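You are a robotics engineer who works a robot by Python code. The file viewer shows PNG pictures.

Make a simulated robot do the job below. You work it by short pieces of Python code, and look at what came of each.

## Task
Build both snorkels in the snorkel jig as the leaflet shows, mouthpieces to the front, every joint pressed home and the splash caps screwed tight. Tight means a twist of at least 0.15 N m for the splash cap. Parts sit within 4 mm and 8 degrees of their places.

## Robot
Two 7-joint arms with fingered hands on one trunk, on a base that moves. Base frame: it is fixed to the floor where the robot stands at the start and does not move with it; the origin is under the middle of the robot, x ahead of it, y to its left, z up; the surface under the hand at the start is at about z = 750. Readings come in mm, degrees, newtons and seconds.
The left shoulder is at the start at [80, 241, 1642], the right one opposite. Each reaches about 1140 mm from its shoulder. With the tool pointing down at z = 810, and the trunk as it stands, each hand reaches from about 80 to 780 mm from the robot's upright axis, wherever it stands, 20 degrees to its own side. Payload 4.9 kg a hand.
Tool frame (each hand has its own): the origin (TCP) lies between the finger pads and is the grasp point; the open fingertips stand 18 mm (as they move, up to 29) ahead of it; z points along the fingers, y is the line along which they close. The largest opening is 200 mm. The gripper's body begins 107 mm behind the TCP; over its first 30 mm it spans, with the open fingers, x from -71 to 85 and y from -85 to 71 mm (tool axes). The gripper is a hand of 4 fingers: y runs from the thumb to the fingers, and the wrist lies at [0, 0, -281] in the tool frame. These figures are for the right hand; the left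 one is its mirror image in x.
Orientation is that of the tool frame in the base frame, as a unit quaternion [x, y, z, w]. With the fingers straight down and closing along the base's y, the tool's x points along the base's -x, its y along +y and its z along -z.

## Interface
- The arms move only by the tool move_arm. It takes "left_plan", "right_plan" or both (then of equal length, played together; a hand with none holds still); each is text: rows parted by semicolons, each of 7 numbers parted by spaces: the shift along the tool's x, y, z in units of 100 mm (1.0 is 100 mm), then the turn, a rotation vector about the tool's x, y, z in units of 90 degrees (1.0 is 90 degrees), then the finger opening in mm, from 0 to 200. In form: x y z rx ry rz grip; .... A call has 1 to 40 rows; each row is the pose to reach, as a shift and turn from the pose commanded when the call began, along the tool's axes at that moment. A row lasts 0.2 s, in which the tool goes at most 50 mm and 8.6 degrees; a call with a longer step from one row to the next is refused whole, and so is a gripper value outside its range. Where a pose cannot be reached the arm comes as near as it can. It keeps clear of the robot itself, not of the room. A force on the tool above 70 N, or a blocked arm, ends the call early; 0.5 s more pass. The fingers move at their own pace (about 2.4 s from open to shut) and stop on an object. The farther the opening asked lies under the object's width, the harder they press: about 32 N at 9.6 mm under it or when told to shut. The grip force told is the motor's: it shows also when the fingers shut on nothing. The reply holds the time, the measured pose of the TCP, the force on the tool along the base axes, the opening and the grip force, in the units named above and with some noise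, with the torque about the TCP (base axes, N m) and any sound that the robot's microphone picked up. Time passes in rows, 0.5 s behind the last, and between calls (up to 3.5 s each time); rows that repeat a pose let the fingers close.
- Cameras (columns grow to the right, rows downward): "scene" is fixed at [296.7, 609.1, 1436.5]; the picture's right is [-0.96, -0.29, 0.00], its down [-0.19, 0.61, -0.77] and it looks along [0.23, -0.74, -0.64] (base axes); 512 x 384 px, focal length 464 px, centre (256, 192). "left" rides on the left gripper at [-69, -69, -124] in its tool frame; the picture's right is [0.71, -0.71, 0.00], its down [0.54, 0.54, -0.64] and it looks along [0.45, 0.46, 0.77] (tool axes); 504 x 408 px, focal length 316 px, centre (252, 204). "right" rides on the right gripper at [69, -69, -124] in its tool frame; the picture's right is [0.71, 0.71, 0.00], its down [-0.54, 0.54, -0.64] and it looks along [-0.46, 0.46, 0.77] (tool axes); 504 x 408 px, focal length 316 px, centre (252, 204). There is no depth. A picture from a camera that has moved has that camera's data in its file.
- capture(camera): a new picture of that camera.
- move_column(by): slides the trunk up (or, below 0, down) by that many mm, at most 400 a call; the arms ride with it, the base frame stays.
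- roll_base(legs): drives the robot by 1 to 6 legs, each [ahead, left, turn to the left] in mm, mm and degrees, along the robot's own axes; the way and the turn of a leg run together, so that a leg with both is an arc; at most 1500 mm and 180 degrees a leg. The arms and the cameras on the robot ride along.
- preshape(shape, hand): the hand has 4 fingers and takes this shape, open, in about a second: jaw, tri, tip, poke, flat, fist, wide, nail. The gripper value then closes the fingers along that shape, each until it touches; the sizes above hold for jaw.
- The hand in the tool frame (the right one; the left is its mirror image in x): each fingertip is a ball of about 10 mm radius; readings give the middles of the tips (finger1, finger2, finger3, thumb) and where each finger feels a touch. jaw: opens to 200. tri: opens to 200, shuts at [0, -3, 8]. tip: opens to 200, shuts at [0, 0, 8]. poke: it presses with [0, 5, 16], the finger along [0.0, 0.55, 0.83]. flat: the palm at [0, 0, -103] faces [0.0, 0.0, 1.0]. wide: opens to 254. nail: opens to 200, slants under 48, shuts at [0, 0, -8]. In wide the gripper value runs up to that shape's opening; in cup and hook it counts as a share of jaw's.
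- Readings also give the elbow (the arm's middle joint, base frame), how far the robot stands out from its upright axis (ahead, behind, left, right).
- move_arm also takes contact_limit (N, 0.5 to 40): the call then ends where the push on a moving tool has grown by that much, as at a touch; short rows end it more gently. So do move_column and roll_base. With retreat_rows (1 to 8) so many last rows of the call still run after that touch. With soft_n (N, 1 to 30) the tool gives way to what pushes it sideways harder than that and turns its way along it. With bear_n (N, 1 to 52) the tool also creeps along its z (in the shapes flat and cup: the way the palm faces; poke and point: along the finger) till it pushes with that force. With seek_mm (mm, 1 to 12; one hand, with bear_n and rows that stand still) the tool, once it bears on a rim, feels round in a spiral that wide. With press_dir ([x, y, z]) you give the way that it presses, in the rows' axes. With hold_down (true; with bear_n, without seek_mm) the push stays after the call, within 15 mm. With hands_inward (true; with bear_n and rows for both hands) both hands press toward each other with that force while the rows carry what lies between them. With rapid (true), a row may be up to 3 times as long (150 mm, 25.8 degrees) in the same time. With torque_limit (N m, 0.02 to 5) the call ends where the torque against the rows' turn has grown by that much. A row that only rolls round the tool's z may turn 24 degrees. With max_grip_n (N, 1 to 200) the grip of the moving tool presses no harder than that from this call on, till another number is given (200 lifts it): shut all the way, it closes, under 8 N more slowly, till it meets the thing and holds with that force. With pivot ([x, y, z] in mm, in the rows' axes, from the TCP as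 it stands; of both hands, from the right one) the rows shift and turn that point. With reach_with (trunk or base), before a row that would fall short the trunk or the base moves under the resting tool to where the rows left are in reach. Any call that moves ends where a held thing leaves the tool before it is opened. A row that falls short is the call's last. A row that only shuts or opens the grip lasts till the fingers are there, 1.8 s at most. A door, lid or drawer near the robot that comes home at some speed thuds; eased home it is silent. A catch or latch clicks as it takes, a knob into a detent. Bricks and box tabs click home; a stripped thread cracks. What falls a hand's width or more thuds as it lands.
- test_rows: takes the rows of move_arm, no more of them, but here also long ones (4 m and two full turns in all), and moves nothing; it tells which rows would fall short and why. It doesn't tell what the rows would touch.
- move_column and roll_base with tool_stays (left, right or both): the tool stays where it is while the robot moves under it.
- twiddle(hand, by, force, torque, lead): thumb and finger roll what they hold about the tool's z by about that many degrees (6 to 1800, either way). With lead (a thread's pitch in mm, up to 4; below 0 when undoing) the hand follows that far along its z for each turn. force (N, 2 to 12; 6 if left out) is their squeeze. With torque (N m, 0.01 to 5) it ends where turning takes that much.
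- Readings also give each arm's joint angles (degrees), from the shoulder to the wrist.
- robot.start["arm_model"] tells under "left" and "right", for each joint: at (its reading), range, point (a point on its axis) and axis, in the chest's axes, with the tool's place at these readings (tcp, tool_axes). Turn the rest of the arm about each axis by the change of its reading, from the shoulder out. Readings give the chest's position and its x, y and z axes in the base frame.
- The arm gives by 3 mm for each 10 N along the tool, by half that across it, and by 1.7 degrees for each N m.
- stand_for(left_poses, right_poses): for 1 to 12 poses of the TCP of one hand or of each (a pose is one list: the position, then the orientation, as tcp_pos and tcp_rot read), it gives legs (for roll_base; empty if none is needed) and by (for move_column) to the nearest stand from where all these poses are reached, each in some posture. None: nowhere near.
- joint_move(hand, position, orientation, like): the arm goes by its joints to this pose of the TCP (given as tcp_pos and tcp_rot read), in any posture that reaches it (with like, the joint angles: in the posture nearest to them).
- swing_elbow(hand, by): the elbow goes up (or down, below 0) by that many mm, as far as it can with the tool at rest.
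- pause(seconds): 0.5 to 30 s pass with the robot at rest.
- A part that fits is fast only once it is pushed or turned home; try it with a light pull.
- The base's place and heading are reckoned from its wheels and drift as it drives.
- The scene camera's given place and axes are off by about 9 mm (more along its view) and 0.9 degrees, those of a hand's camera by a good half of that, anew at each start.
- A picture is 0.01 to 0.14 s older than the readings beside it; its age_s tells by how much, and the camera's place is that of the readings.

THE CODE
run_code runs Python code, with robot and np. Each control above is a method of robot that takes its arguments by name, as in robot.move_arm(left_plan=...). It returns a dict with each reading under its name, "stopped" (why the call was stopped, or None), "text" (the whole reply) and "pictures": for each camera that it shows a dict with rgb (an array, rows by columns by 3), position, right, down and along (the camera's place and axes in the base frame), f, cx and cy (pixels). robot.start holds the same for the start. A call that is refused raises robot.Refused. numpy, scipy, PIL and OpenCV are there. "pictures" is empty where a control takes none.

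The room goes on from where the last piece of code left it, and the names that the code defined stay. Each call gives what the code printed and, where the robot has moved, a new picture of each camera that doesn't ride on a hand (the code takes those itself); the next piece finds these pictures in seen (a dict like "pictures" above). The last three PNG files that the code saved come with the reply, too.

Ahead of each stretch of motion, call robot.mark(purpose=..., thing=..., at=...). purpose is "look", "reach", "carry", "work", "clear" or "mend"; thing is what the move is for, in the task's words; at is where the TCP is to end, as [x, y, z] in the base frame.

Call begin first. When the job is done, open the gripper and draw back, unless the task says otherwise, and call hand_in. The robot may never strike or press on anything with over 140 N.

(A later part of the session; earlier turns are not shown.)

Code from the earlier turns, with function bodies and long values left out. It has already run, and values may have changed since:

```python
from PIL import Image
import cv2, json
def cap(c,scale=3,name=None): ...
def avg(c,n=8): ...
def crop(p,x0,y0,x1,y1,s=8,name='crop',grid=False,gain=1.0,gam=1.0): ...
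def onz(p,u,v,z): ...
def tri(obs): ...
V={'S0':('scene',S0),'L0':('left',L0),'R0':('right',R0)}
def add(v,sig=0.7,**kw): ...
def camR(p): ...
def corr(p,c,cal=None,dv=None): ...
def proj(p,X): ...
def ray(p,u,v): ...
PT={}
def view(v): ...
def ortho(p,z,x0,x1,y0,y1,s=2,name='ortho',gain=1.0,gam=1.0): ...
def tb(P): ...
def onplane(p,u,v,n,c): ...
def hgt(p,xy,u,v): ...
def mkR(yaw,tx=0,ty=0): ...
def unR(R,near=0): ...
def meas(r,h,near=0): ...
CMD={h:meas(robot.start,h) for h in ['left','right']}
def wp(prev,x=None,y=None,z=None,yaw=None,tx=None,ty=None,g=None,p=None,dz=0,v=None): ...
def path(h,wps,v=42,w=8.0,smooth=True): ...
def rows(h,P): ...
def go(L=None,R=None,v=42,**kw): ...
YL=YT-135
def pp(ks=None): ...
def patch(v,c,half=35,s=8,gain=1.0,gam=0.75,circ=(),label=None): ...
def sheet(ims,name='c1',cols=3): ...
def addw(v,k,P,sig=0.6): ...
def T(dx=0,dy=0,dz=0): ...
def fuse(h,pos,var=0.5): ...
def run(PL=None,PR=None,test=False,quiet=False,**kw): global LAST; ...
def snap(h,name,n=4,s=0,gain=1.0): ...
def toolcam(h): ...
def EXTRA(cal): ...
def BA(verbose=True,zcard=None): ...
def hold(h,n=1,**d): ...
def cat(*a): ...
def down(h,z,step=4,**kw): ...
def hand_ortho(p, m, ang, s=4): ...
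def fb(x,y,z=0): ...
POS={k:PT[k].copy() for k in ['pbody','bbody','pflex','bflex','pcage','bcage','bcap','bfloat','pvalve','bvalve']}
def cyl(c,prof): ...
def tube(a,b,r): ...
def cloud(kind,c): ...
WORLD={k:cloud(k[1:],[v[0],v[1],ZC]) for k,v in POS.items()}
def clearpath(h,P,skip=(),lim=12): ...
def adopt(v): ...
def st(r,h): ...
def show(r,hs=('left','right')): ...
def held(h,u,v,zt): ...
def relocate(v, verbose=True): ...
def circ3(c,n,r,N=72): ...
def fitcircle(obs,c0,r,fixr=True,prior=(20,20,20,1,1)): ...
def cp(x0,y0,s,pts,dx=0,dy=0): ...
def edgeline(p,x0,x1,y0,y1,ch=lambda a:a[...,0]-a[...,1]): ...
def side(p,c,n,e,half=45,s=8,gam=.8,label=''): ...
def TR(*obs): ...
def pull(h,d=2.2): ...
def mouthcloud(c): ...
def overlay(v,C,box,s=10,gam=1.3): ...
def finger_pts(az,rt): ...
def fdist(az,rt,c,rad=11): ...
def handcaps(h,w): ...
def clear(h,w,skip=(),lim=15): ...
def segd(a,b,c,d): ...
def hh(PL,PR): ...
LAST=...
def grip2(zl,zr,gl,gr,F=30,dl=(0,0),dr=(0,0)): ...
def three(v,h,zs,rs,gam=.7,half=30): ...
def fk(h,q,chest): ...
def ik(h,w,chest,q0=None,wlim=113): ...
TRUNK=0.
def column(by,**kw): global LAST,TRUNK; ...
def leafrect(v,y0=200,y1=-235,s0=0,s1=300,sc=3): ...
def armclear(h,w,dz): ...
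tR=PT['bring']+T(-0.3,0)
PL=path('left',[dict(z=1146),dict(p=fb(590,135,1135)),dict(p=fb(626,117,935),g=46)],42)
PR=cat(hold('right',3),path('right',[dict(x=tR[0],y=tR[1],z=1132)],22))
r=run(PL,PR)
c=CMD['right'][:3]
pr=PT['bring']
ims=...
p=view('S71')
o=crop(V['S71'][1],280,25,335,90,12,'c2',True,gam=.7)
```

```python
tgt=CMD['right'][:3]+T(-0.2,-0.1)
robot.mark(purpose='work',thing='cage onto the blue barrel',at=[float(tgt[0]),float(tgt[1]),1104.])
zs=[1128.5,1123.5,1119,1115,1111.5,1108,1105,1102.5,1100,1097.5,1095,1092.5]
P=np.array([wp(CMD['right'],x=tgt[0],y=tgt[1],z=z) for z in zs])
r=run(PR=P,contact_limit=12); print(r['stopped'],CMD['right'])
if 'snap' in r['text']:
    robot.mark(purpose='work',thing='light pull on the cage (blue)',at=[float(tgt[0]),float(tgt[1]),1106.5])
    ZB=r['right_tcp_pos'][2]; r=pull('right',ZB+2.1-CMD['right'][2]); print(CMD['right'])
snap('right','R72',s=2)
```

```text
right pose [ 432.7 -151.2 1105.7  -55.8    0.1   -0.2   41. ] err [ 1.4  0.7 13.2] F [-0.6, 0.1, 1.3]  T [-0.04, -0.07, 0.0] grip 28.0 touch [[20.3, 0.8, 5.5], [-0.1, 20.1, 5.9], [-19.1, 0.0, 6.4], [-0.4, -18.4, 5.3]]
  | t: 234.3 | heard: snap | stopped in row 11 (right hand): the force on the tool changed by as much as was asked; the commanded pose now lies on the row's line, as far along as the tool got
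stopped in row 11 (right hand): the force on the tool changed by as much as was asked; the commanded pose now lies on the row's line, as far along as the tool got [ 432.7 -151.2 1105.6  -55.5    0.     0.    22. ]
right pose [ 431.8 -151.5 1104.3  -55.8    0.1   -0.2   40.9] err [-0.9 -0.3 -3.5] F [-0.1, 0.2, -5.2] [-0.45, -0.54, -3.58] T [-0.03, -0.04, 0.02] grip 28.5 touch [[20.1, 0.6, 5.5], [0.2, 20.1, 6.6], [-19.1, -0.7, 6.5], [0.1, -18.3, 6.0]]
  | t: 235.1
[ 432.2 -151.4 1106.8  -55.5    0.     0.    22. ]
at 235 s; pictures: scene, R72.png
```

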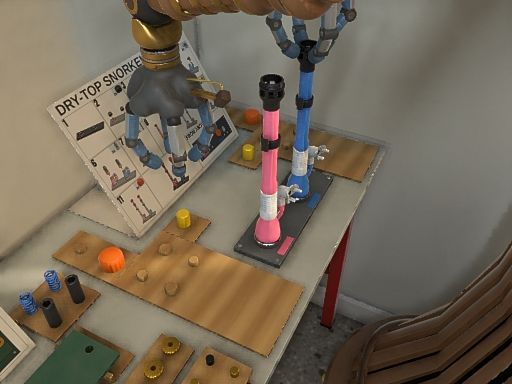

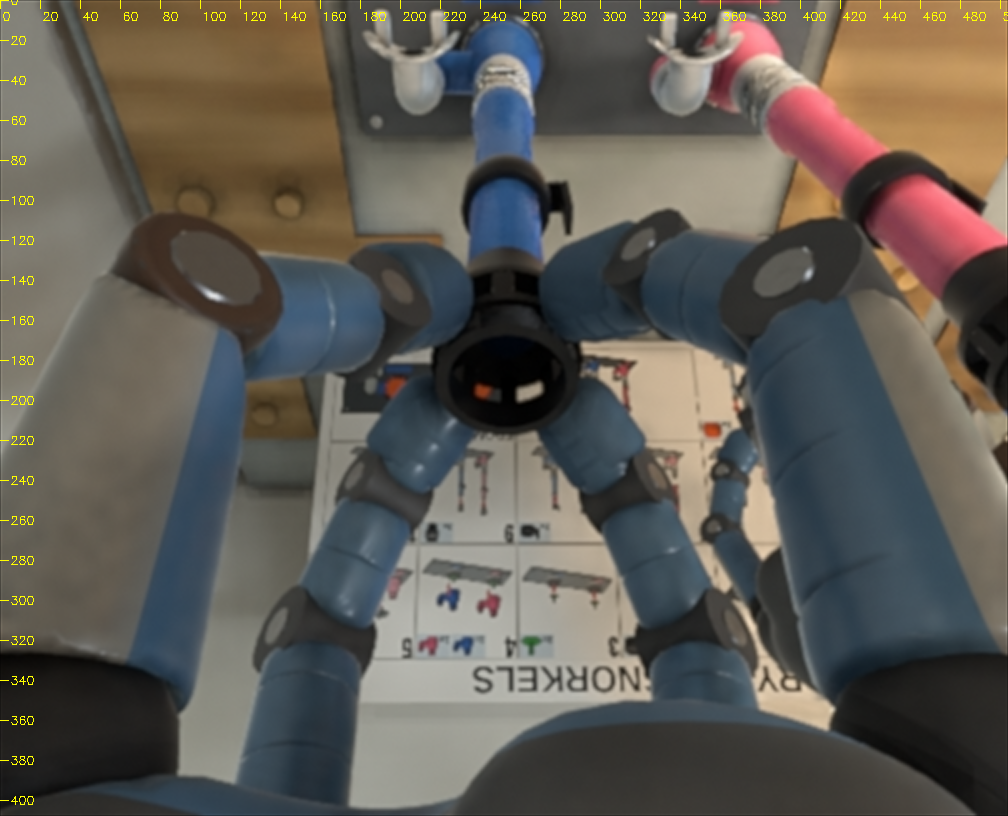

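```python
WORLD['bcage']=cloud('cage',np.r_[PT['bring'][:2],1057.])
robot.mark(purpose='clear',thing='cage on the blue barrel',at=[432.2,-151.4,1105.])
r=run(PR=cat(hold('right',1,z=1105),hold('right',2,z=1105,g=58)),quiet=True); print(r['right_gripper_width'],r['right_force'])
hc=fb(617,-153,935)
PR=path('right',[dict(z=1146),dict(p=fb(575,-165,1135)),dict(p=hc,g=46)],42)
print(len(PR),clearpath('right',PR,lim=30),hh([CMD['left']],PR))
for z in [835,787]: print(z,clear('right',wp(PR[-1],z=z),lim=30),clear('left',wp(CMD['left'],z=z),lim=30))
run(PR=PR,test=True)
robot.mark(purpose='reach',thing='the two floats',at=[float(hc[0]),float(hc[1]),830.])
r=run(PR=PR); print(r['right_elbow'],r['right_joint angles'])
snap('right','R73a'); snap('left','L73a')
ch=np.array(LAST['chest position'])
for h in CMD:
    pts,tcp,Rt=fk(h,LAST[h+'_joint angles'],ch-[0,0,105])
    print(h,[round(float(segd(pts[3],pts[5],np.r_[PT[k][:2],772],np.r_[PT[k][:2],1106]))-19) for k in ['pring','bring']])
```

```text
58.5 [0.4, 0.3, -0.6]
12 {'bbar': 25.4, 'bcage': 5.9} 119.5
835 {} {}
787 {'bfloat': 9.1} {'pfloat': 8.2}
12 rows: every row is in reach
right pose [ 578.3 -262.5  935.7  -55.8    0.3   -0.2   44.3] err [-0.3  0.8  0.7] F [0.6, -0.3, 1.1]  T [0.01, 0.02, 0.03] grip 0.1 touch None
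  | t: 239.5
[174.7, -233.7, 1328.8] [-12.6, 7.1, 17.7, 73.7, -1.9, -80.1, -39.0]
left [88, 217]
right [235, 94]
at 239 s; pictures: scene
```

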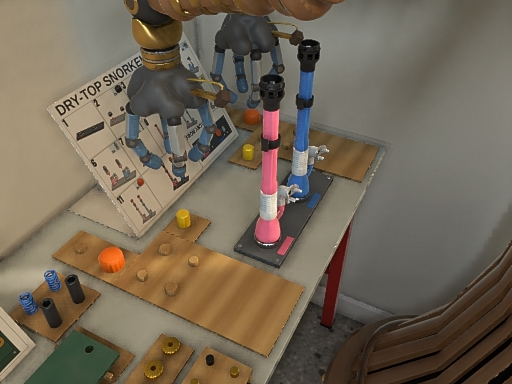

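```python
r=column(-105); print(r['left_elbow'],r['right_elbow'])
snap('left','L73');snap('right','R73')
print(tb(CMD['left'][:3]),tb(CMD['right'][:3]))
ims=[patch('L73a',fb(626.6,115.3,786),30,8,circ=[11.5],gam=.9),patch('L73',fb(626.6,115.3,786),30,8,circ=[11.5],gam=.9),patch('L73',fb(626.6,115.3,753.4),30,8,circ=[11.5],gam=.9,label='foot'),
     patch('R73a',fb(615.9,-152.7,786),30,8,circ=[11.5],gam=.7),patch('R73',fb(615.9,-152.7,786),30,8,circ=[11.5],gam=.7),patch('R73',fb(615.9,-152.7,753.4),30,8,circ=[11.5],gam=.7,label='foot')]
sheet(ims,'c1',3)
o1=crop(V['S71'][1],168,200,198,235,14,'c2',True,gam=.9); o2=crop(V['S71'][1],233,135,263,170,14,'c2',True,gam=.8)
o3=leafrect('R53',-130,-230,110,200,5); o4=leafrect('L69',-130,-230,110,200,5); o5=leafrect('R49',-130,-230,110,200,5);o6=leafrect('L61',-130,-230,110,200,5)
sheet([o1,o2,o3,o4,o5,o6],'c2',3)
```

```text
left pose [ 636.1    1.6  830.2 -145.6   -0.     0.1   45.9] err [0.1 1.  0.2] F [-0.8, -0.6, -1.4]  T [0.0, -0.01, 0.04] grip 0.0 touch None
right pose [ 579.6 -261.8  830.1  -55.8    0.3   -0.2   45.9] err [ 1.4  1.2 -0.9] F [-0.4, -0.3, -0.4]  T [0.0, -0.01, 0.01] grip 0.2 touch None
  | t: 241.3
chest [5.6, -0.5, 1661.2] TRUNK 20.0
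[290.4, 173.9, 1270.4] [174.1, -231.7, 1224.1]
[625.2 118.  830. ] [ 616.8 -152.1  831. ]
at 241 s; pictures: scene, c1.png, c2.png
```

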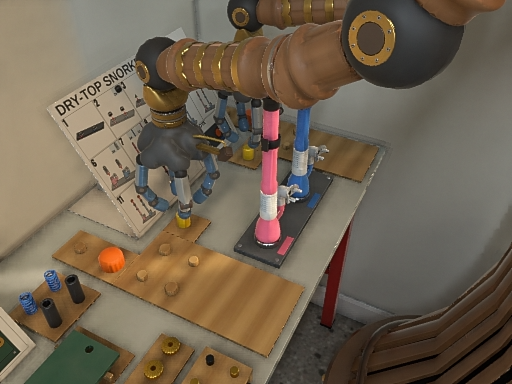

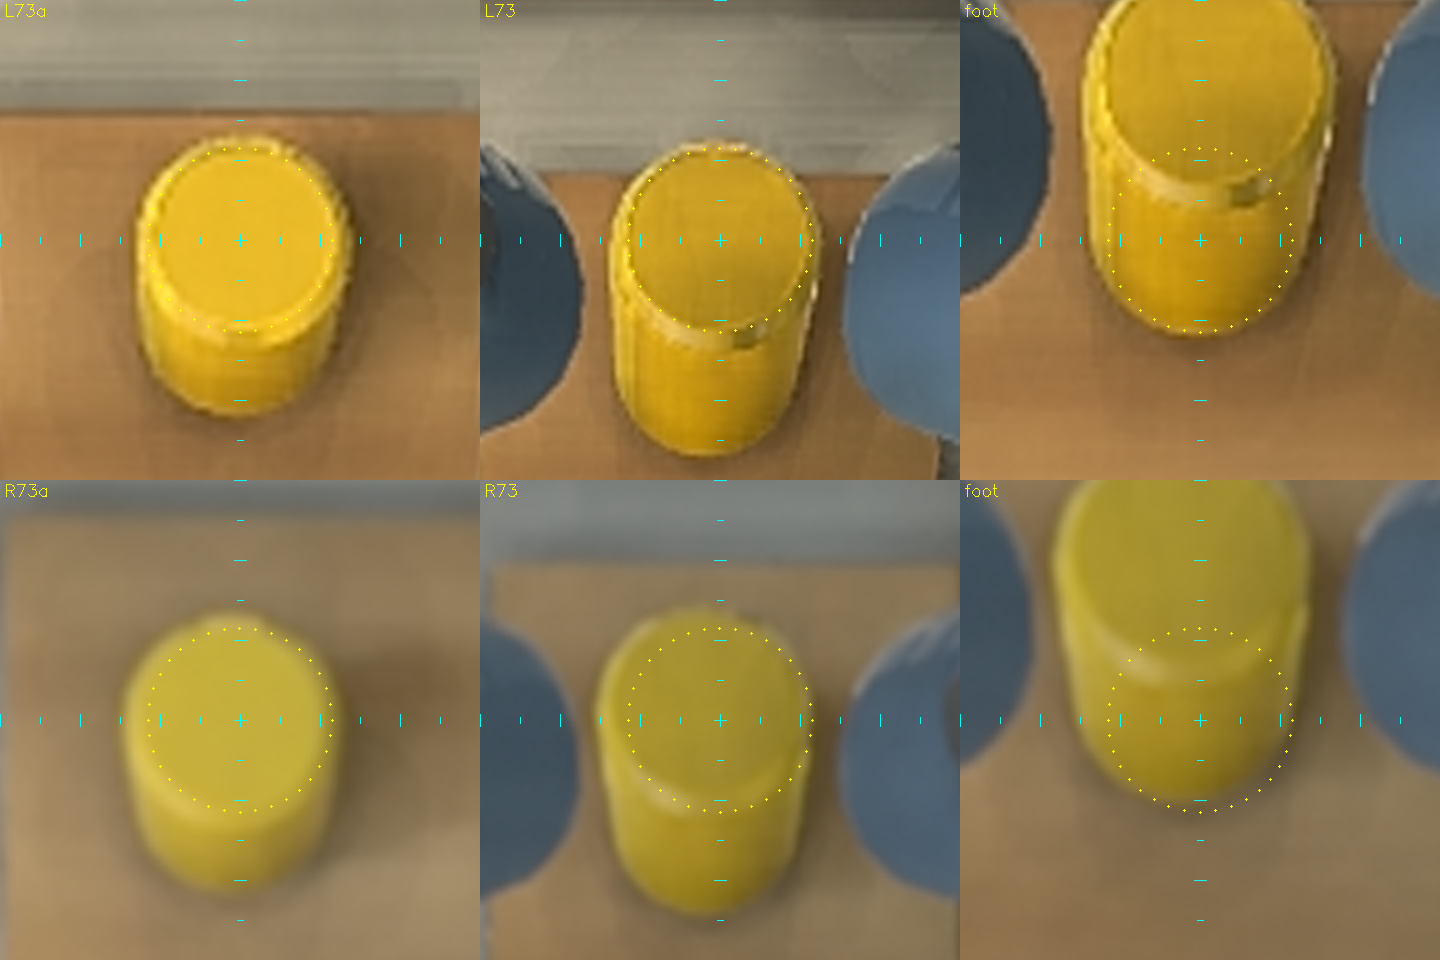

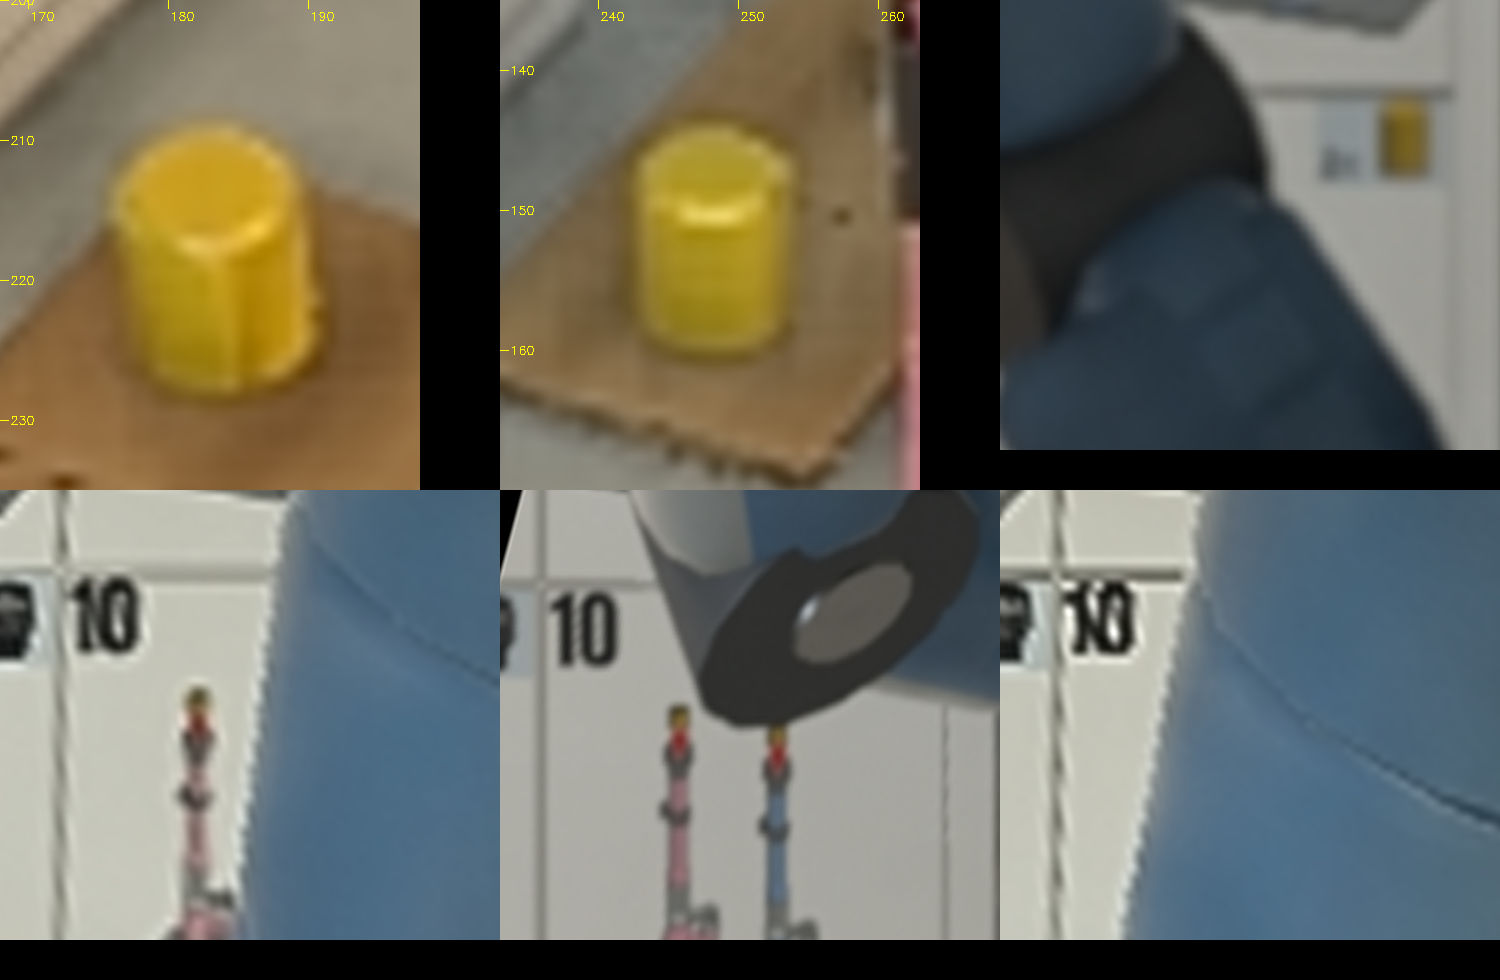

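```python
POS['pfloat']=fb(627.0,115.9,785.7); POS['bfloat']=fb(618.1,-151.0,785.7)
gl=POS['pfloat']; gr=POS['bfloat']
PL=path('left',[dict(x=gl[0],y=gl[1],z=812,g=44),dict(z=787.5,v=9)],14)
PR=path('right',[dict(x=gr[0],y=gr[1],z=812,g=44),dict(z=787.5,v=9)],14)
print(len(PL),len(PR),clearpath('left',PL),clearpath('right',PR))
run(PL,PR,test=True)
robot.mark(purpose='reach',thing='the two floats',at=[float(gl[0]),float(gl[1]),787.5])
r=run(PL,PR); print(r['left_elbow'],r['right_elbow'])
snap('left','L74');snap('right','R74')
sheet(three('L74','left',[785.7,753.4],[[11.5,13],[13]],.9,30)+three('R74','right',[785.7,753.4],[[11.5,13],[13]],.7,30),'c1',2)
print(CMD)
```

```text
7 7 {'pfloat': 8.3} {'bfloat': 6.3}
7 rows: every row is in reach
left pose [ 637.4   -1.   786.2 -145.6    0.1    0.1   44.5] err [-0.2 -0.2 -1.3] F [1.2, 0.5, 0.0]  T [0.0, 0.01, -0.01] grip 0.0 touch None
right pose [ 579.9 -262.   786.8  -55.8    0.3   -0.2   44.2] err [-0.1 -0.4 -0.7] F [0.1, 0.9, 0.7]  T [-0.01, 0.01, 0.02] grip 0.1 touch None
  | t: 243.3
[318.1, 153.6, 1293.6] [191.7, -226.8, 1229.5]
{'left': array([ 637.7,   -1. ,  786.8, -145.6,    0. ,    0. ,   44. ]), 'right': array([ 580.2, -261.9,  787.1,  -55.5,    0. ,    0. ,   44. ])}
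at 243 s; pictures: scene, c1.png
```

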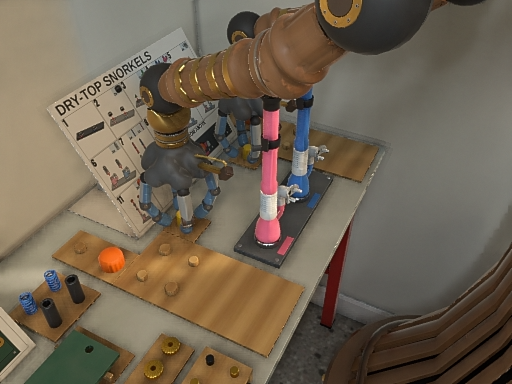

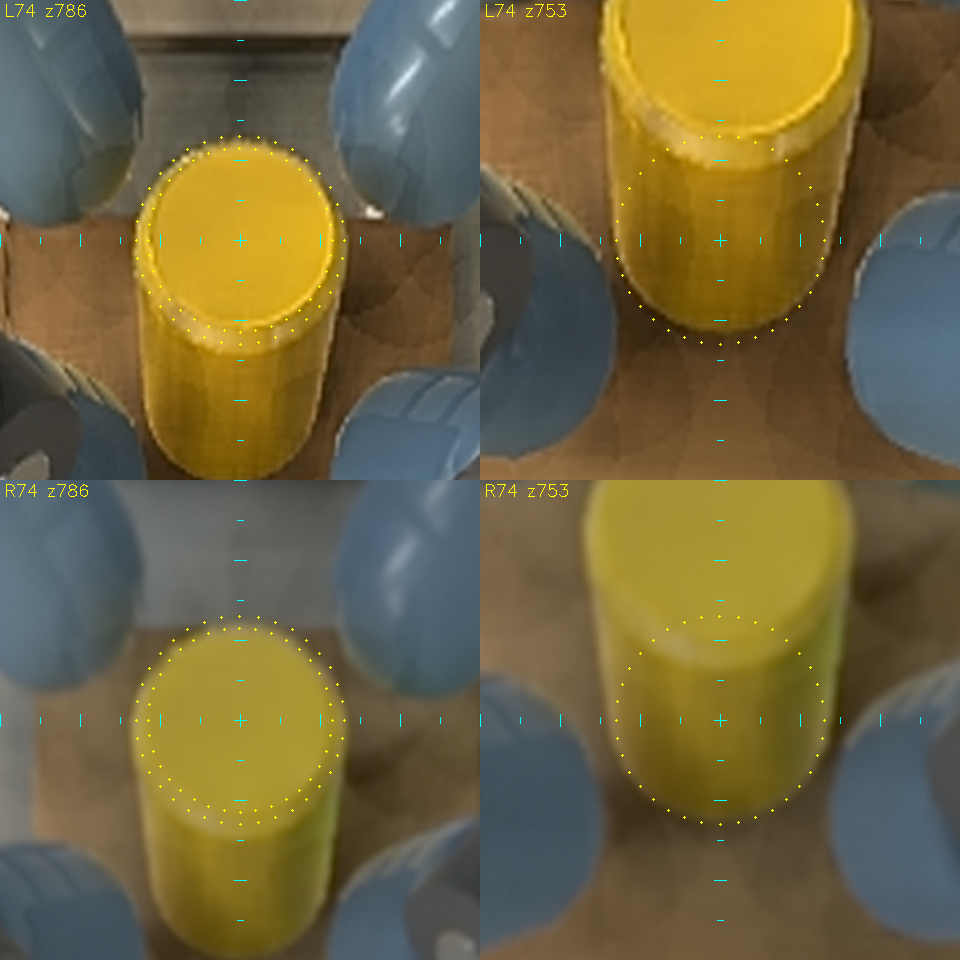

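```python
robot.mark(purpose='reach',thing='the two floats',at=[float(gl[0]),float(gl[1]),787.])
r=grip2(787,787,16,16,F=14,dl=(0.6,-0.2),dr=(0,0))
st(r,'left');st(r,'right')
snap('left','L75');snap('right','R75')
ims=three('L75','left',[785.7,753.4],[[11.5,13],[13]],.9,30)+three('R75','right',[785.7,753.4],[[11.5,13],[13]],.7,30)
ok=r['left_grasp_force']>6 and r['right_grasp_force']>6
if ok:
    del WORLD['pfloat'],WORLD['bfloat']
    robot.mark(purpose='carry',thing='lift both floats',at=[float(gl[0]),float(gl[1]),902.])
    r=column(115)
    snap('left','L76');snap('right','R76'); zl=CMD['left'][2];zr=CMD['right'][2]
    ims=ims[:2]+three('L76','left',[zl-1.3],[[11.5,13]],.9,30)+ims[2:]+three('R76','right',[zr-1.3],[[11.5,13]],.7,30)
sheet(ims,'c1',3)
```

```text
left pose [ 638.3   -0.7  788.9 -145.6    0.1    0.1   30.8] err [0.1 0.6 1.9] F [0.3, -0.7, -1.0] [-0.02, -0.07, 0.3] T [0.0, 0.03, 0.02] grip 13.5 touch [[-13.6, 1.4, 6.4], [2.3, 12.6, 5.8], [12.9, -0.5, 6.1], [-1.0, -13.3, 6.1]]
right pose [ 579.8 -260.6  786.8  -55.8    0.3   -0.2   28.1] err [-0.4  1.3 -0.2] F [0.3, -0.1, -0.7] [0.0, -0.1, 0.13] T [0.0, 0.02, 0.0] grip 13.5 touch [[14.0, -0.4, 8.0], [1.0, 12.3, 6.8], [-12.6, -1.2, 7.3], [-0.3, -13.8, 6.4]]
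  | t: 245.6
   left tips [[-22.1, 0.2, 5.7], [0.0, 19.6, 4.7], [20.1, -0.3, 5.1], [-0.1, -21.3, 5.9]] touch [[-13.6, 1.4, 6.4], [2.3, 12.6, 5.8], [12.9, -0.5, 6.1], [-1.0, -13.3, 6.1]]
   right tips [[20.6, 0.1, 7.3], [-0.4, 18.6, 6.2], [-19.4, -0.1, 6.9], [0.1, -21.6, 7.1]] touch [[14.0, -0.4, 8.0], [1.0, 12.3, 6.8], [-12.6, -1.2, 7.3], [-0.3, -13.8, 6.4]]
left pose [ 638.1   -1.3  902.9 -145.6    0.1    0.1   30.9] err [-0.3 -0.4  0.6] F [0.4, 0.4, 0.3]  T [-0.01, 0.03, -0.03] grip 13.9 touch [[-13.7, 0.7, 6.4], [0.1, 13.1, 6.7], [13.0, -0.8, 6.3], [-1.0, -13.1, 6.8]]
right pose [ 579.8 -263.   900.8  -55.8    0.3   -0.2   28.1] err [-0.5 -1.3 -1. ] F [0.7, -0.5, 0.4]  T [0.03, -0.02, 0.0] grip 14.8 touch [[14.4, -1.2, 6.7], [1.4, 12.0, 5.9], [-13.4, -0.4, 7.4], [-0.6, -13.9, 6.4]]
  | t: 247.6
chest [8.5, -1.4, 1775.6] TRUNK 135.0
at 248 s; pictures: scene, c1.png
```

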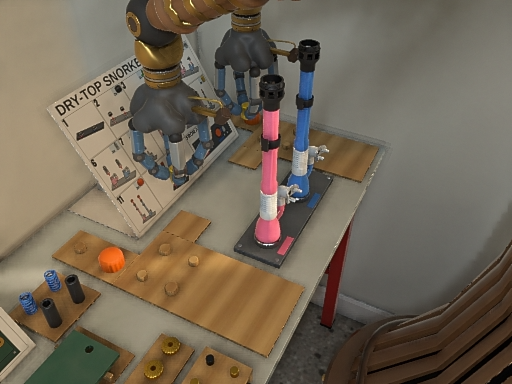

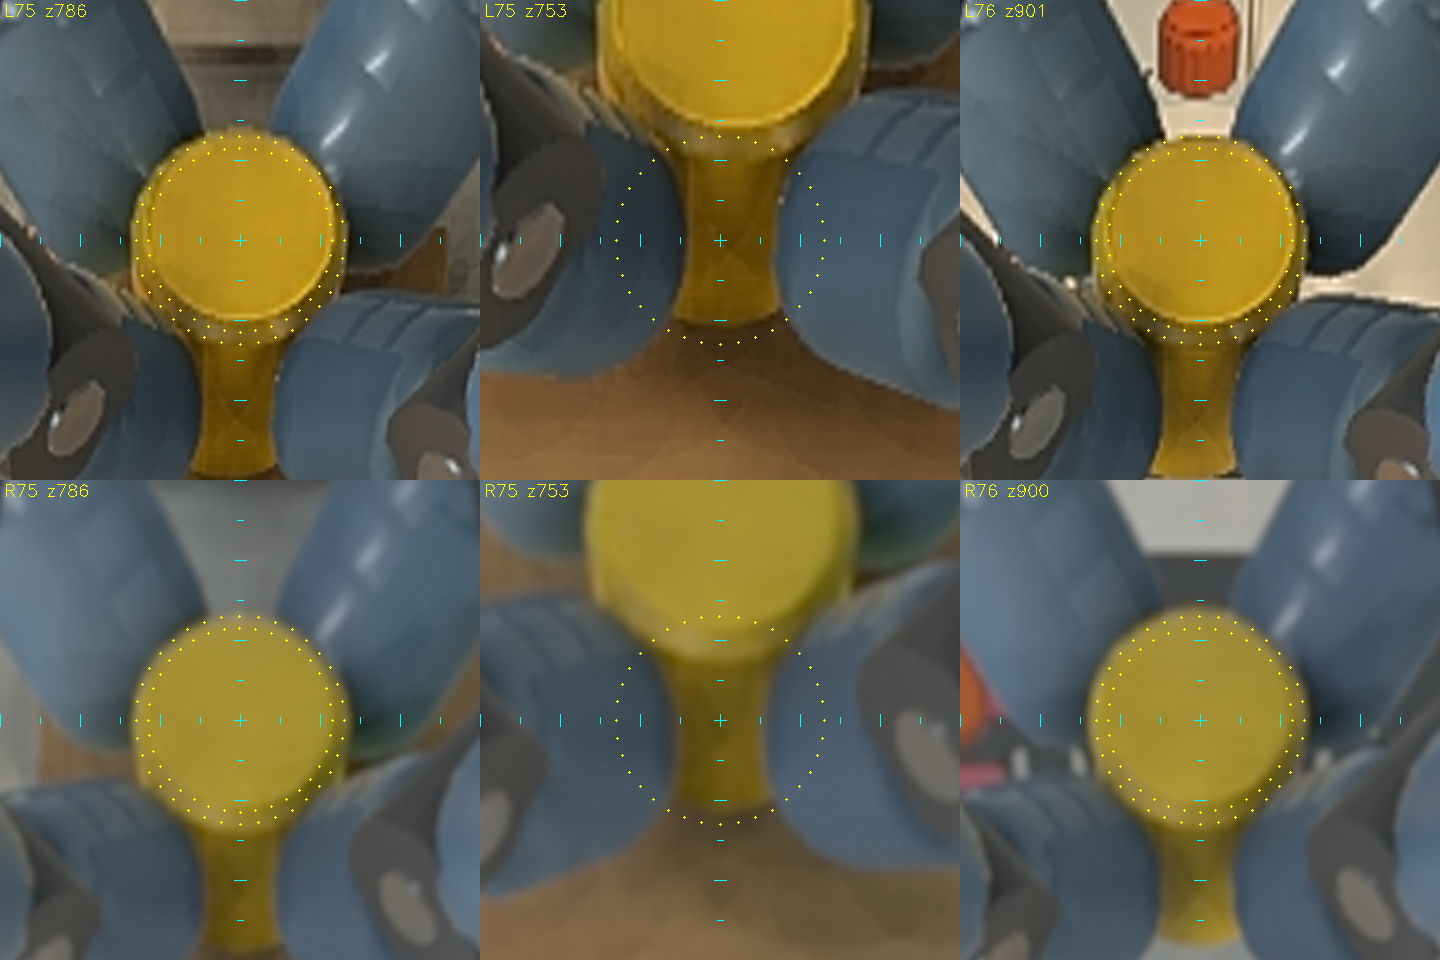

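```python
tL=PT['pring']
PL=path('left',[dict(p=fb(600,118,1040)),dict(p=fb(520,100,1146)),dict(x=tL[0],y=tL[1],z=1150,v=25)],42)
PR=path('right',[dict(p=fb(590,-175,1030)),dict(p=fb(505,-200,1150))],30)
print(len(PL),len(PR),hh(PL,PR),clearpath('left',PL,lim=35),clearpath('right',PR,lim=35))
run(PL,PR,test=True)
robot.mark(purpose='carry',thing='float to the cage on the pink snorkel',at=[float(tL[0]),float(tL[1]),1150.])
r=run(PL,PR); print(r['left_elbow'],r['right_elbow'],r['left_joint angles'],r['right_joint angles'])
snap('left','L77',s=2);snap('right','R77');snap('scene','S77',8)
c=CMD['left'][:3]; pr=PT['pring']; print(tb(c),tb(pr))
ims=[patch('L77',np.r_[pr[:2],1105.7],30,8,circ=[14.8,17.5],gam=.5,label='cage top'),
     patch('L77',np.r_[pr[:2],c[2]],30,8,circ=[11.5,13],gam=.9,label='float top'),
     patch('L77',np.r_[pr[:2],c[2]-31],30,8,circ=[13],gam=.9,label='float bottom')]
sheet(ims,'c1',3)
p=view('S77'); o=crop(V['S77'][1],245,40,300,105,12,'c2',True,gam=.6)
for z in [1105.7,c[2]-32]:
    uv=proj(p,np.r_[pr[:2],z]); cv2.circle(o,(int((uv[0]-245)*12),int((uv[1]-40)*12)),3,(0,255,0),-1)
Image.fromarray(o).save('c2.png')
```

```text
12 12 134.6 {'pcage': 22.5} {}
12 rows: every row is in reach
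left pose [ 460.7   -2.4 1151.8 -145.6    0.1    0.1   31. ] err [1.3 1.8 1.8] F [-0.9, -0.9, -0.1]  T [0.04, 0.0, 0.01] grip 13.9 touch [[-14.1, 1.0, 6.3], [0.2, 13.4, 5.7], [12.9, -1.4, 5.6], [-1.3, -14.1, 6.8]]
right pose [ 459.4 -288.6 1149.9  -55.5    0.4   -0.3   28. ] err [-0.5  0.5 -0.1] F [0.1, 0.3, -0.2]  T [0.02, 0.01, 0.01] grip 14.1 touch [[14.2, -1.1, 6.8], [1.5, 12.9, 6.0], [-13.2, -1.4, 6.9], [0.2, -13.3, 5.8]]
  | t: 250.4
[119.8, 219.5, 1329.8] [56.9, -258.5, 1330.9] [-15.1, 0.7, -18.1, 109.4, 0.2, -110.1, -22.3] [-13.0, -8.8, 18.1, 118.4, 3.2, -109.6, -38.1]
[ 453.1   81.3 1151.2] [452.5  79.9 772.2]
at 250 s; pictures: scene, L77.png, c1.png, c2.png
```

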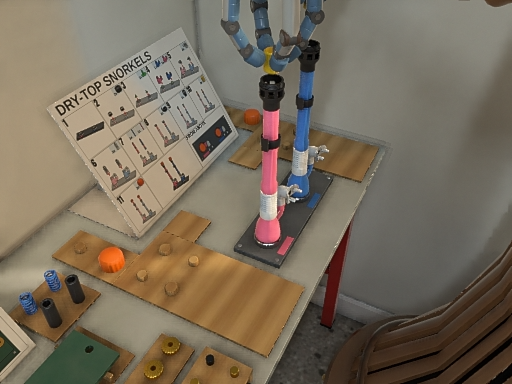

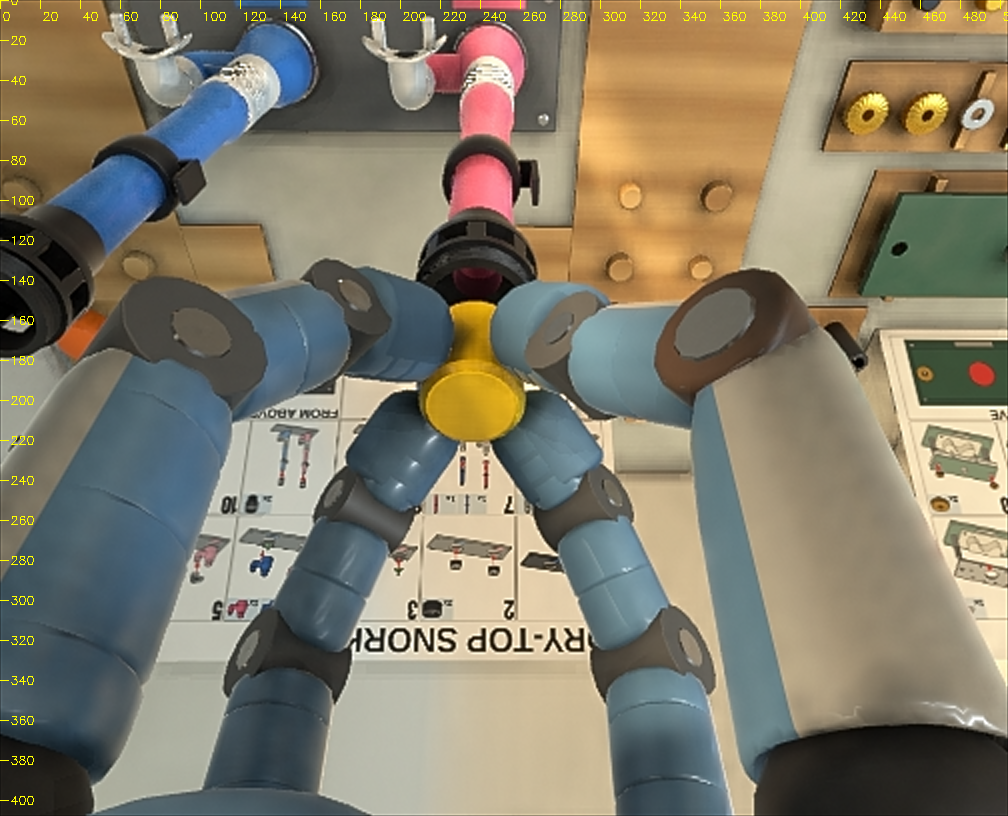

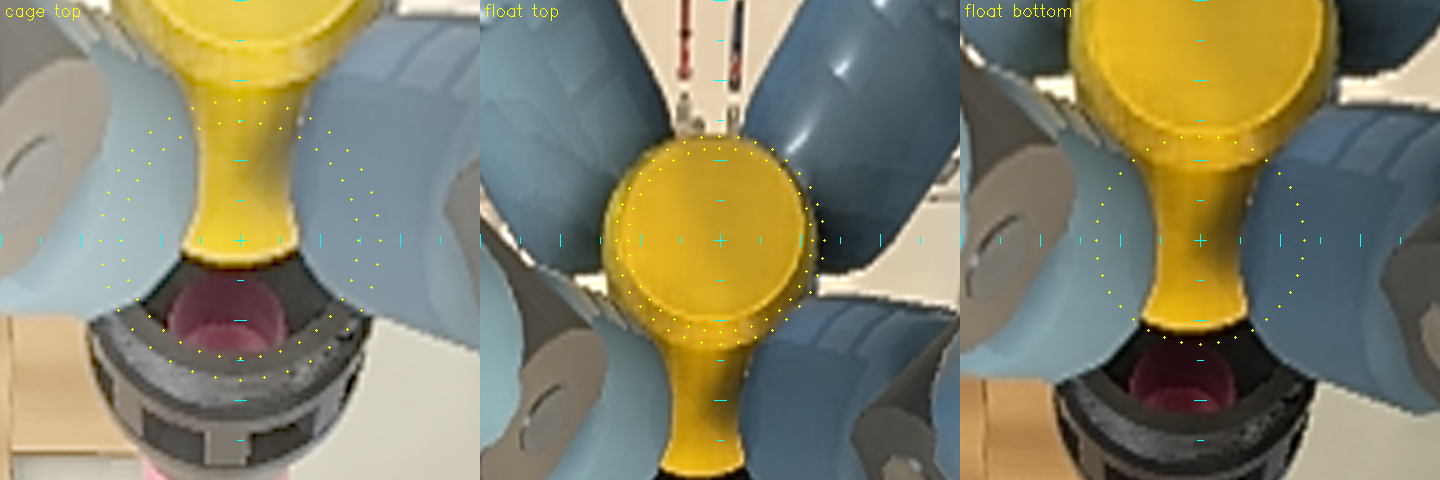

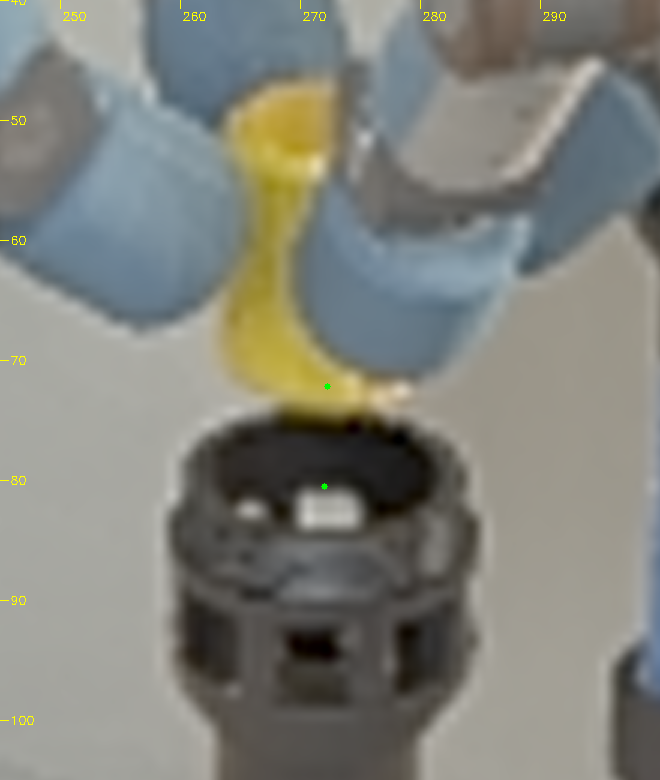

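```python
tgt=CMD['left'][:3]+T(-0.7,-0.4)
robot.mark(purpose='carry',thing='float into the cage (pink)',at=[float(tgt[0]),float(tgt[1]),1125.])
zs=[1146.5,1142,1138,1134,1130.5,1127.5,1125]
P=np.array([wp(CMD['left'],x=tgt[0],y=tgt[1],z=z) for z in zs])
r=run(PL=P,contact_limit=3.5); print(r['stopped'],CMD['left'])
snap('left','L78',s=2);snap('scene','S78',8); crop(V['S78'][1],245,40,300,105,12,'c2',True,gam=.6);
```

```text
left pose [ 456.8   -5.7 1125.6 -145.6    0.1    0.1   30.8] err [-2.8 -2.5  0.6] F [-0.2, 0.0, -0.4]  T [0.03, 0.01, 0.01] grip 13.6 touch [[-14.3, 0.7, 5.9], [0.5, 12.4, 4.4], [12.6, -1.4, 6.3], [-0.2, -14.8, 5.8]]
  | t: 252.4
None [ 458.5   -4.2 1125.2 -145.6    0.     0.    16. ]
at 252 s; pictures: scene, L78.png, c2.png
```

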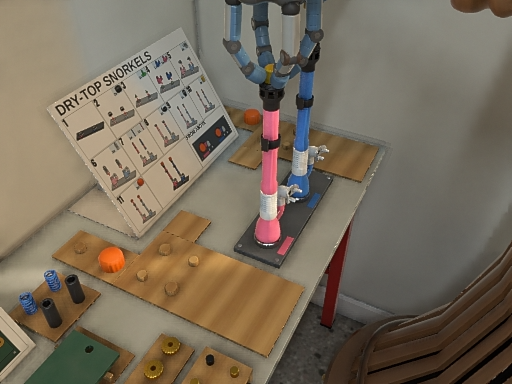

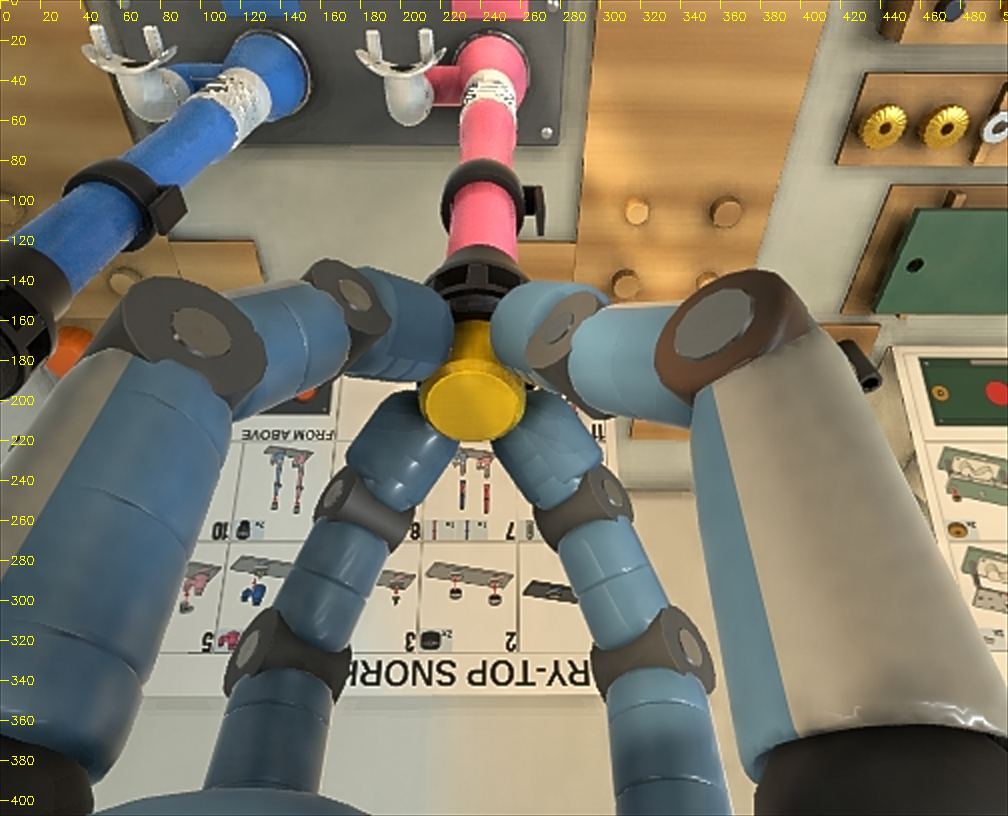

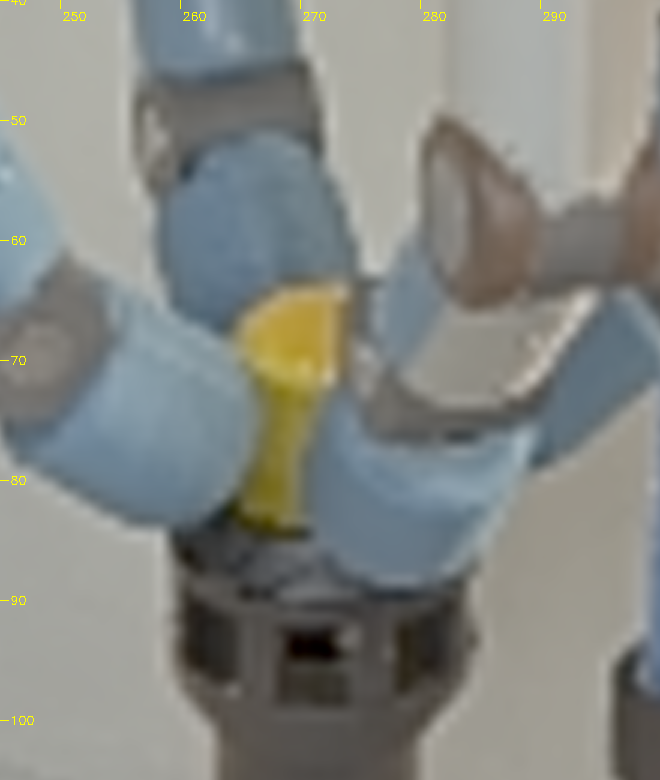

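```python
robot.mark(purpose='clear',thing='float in the cage (pink)',at=[458.5,-4.2,1125.2])
r=run(PL=hold('left',2,g=46))
snap('left','L79',s=2);snap('scene','S79',8); crop(V['S79'][1],245,40,300,105,12,'c2',True,gam=.6)
pr=PT['pring']
sheet([patch('L79',np.r_[pr[:2],z],30,8,circ=[11.5,14.8,17.5],gam=.7,label=str(z)) for z in [1105.7,1109,1112]],'c1',3)
```

```text
left pose [ 456.9   -5.7 1125.7 -145.6    0.1    0.1   46.6] err [-1.5 -1.3  0.8] F [0.0, -0.1, -0.1] [-0.03, -0.16, 0.24] T [0.01, -0.02, 0.02] grip 0.0 touch None
  | t: 254.4
at 254 s; pictures: scene, L79.png, c2.png, c1.png
```

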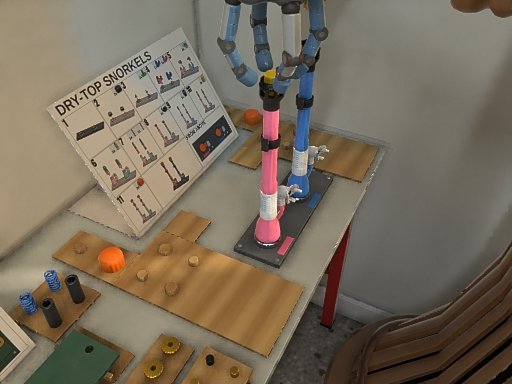

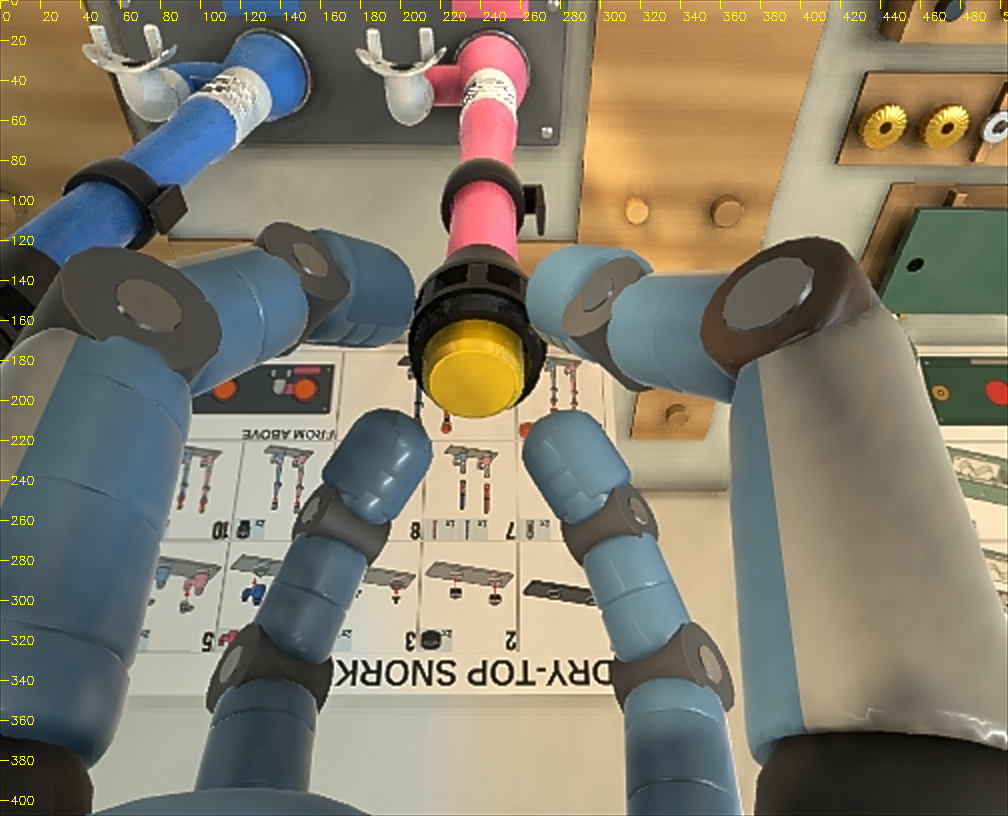

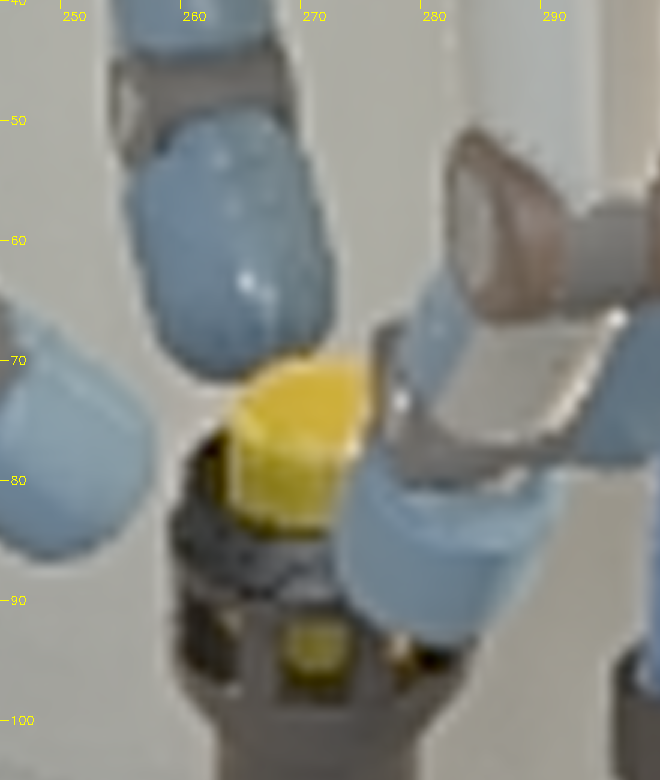

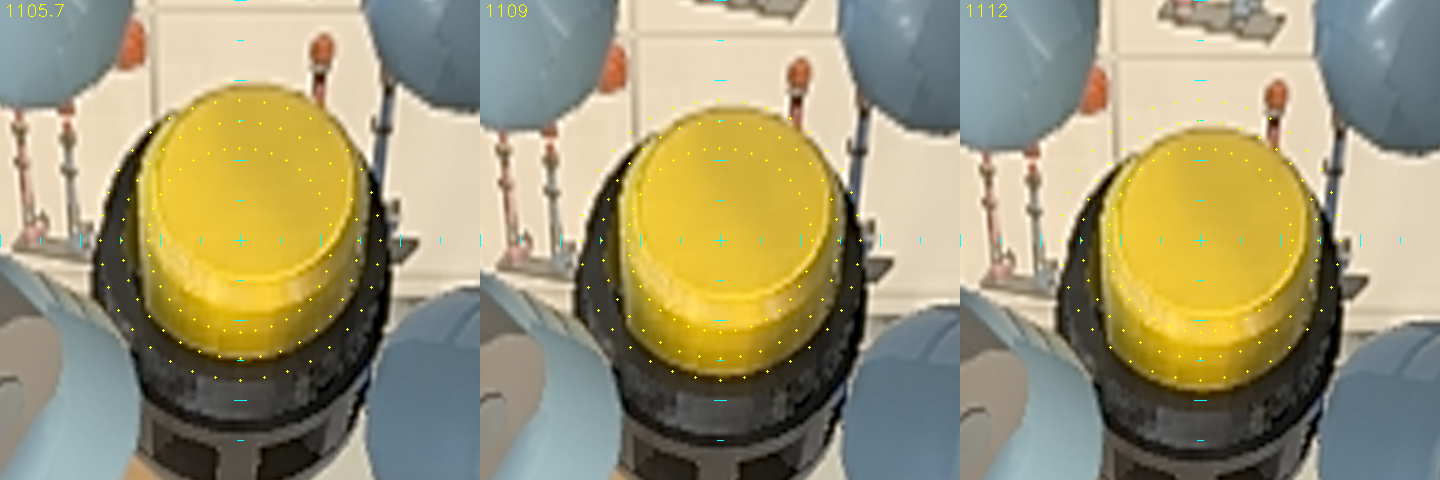

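```python
WORLD['pfloat']=cloud('float',np.r_[PT['pring'][:2],1083.]); WORLD['pcage']=cloud('cage',np.r_[PT['pring'][:2],1057.])
tR=PT['bring']+T(-0.3,0)
PL=path('left',[dict(z=1156,yaw=YL+5),dict(p=fb(560,180,1140),yaw=YL+40),dict(p=fb(684,267,988),yaw=YL+90,g=66)],42)
PR=cat(hold('right',3),path('right',[dict(x=tR[0],y=tR[1],z=1150)],20))
print(len(PL),len(PR),hh(PL,PR),clearpath('left',PL,lim=30),clearpath('right',PR))
for z in [828,778]: print(z,clear('left',wp(PL[-1],z=z),lim=30), clear('right',wp(CMD['right'],p=fb(687,-307.8,z),g=62),lim=30))
run(PL,PR,test=True)
```

```text
14 13 147.9 {'pcage': 4.4, 'pfloat': 8.7} {}
828 {'leaf': 12.8} {'leaf': 15.2, 'wall': 10.9}
778 {'pcap': 7.7, 'leaf': 9.3} {'bcap': 6.5, 'peg1': 27.6, 'leaf': 14.1, 'wall': 10.9}
14 rows: every row is in reach
at 254 s; pictures: scene
```

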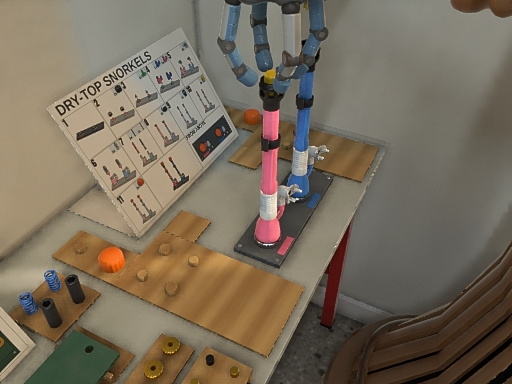

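```python
PL=path('left',[dict(z=1158,yaw=YL+5),dict(p=fb(560,180,1145),yaw=YL+40),dict(p=fb(684,267,988),yaw=YL+90,g=62)],42)
robot.mark(purpose='carry',thing='float to the cage on the blue snorkel; left hand on to the splash cap',at=[float(tR[0]),float(tR[1]),1150.])
r=run(PL,PR); print(r['left_elbow'],r['right_elbow'],r['left_joint angles'],r['right_joint angles'])
snap('left','L80');snap('right','R80',s=2);snap('scene','S80',8)
c=CMD['right'][:3]; pr=PT['bring']; print(tb(c),tb(pr))
ims=[patch('R80',np.r_[pr[:2],1105.7],30,8,circ=[14.8,17.5],gam=.45,label='cage top'),
     patch('R80',np.r_[pr[:2],c[2]],30,8,circ=[11.5,13],gam=.7,label='float top'),
     patch('R80',np.r_[pr[:2],c[2]-31],30,8,circ=[13],gam=.7,label='float bottom')]
sheet(ims,'c1',3)
p=view('S80'); o=crop(V['S80'][1],255,10,335,110,10,'c2',True,gam=.6)
for z in [1105.7,c[2]-32]:
    uv=proj(p,np.r_[pr[:2],z]); cv2.circle(o,(int((uv[0]-255)*10),int((uv[1]-10)*10)),3,(0,255,0),-1)
Image.fromarray(o).save('c2.png')
```

```text
left pose [721.2 137.1 987.9 -55.5  -0.1   0.3  60.6] err [-0.1 -0.2 -0.1] F [0.2, 0.8, -0.2]  T [0.01, 0.02, -0.01] grip 0.0 touch None
right pose [ 430.8 -150.3 1150.6  -55.7    0.2   -0.4   27.8] err [-0.3  0.9  0.6] F [-0.2, -0.5, 0.1]  T [-0.04, -0.03, 0.01] grip 13.7 touch [[14.8, -1.1, 7.2], [1.6, 12.1, 6.1], [-13.1, -0.9, 6.7], [0.3, -14.1, 6.9]]
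  | t: 257.8
[330.6, 204.4, 1406.5] [38.0, -260.6, 1332.4] [-8.8, 29.4, -0.6, 47.0, 0.3, -76.6, 43.8] [-20.0, -11.0, 4.7, 121.1, 1.1, -109.6, -18.6]
[ 451.8  -69.3 1150.9] [451.8 -69.7 772.2]
at 258 s; pictures: scene, R80.png, c1.png, c2.png
```

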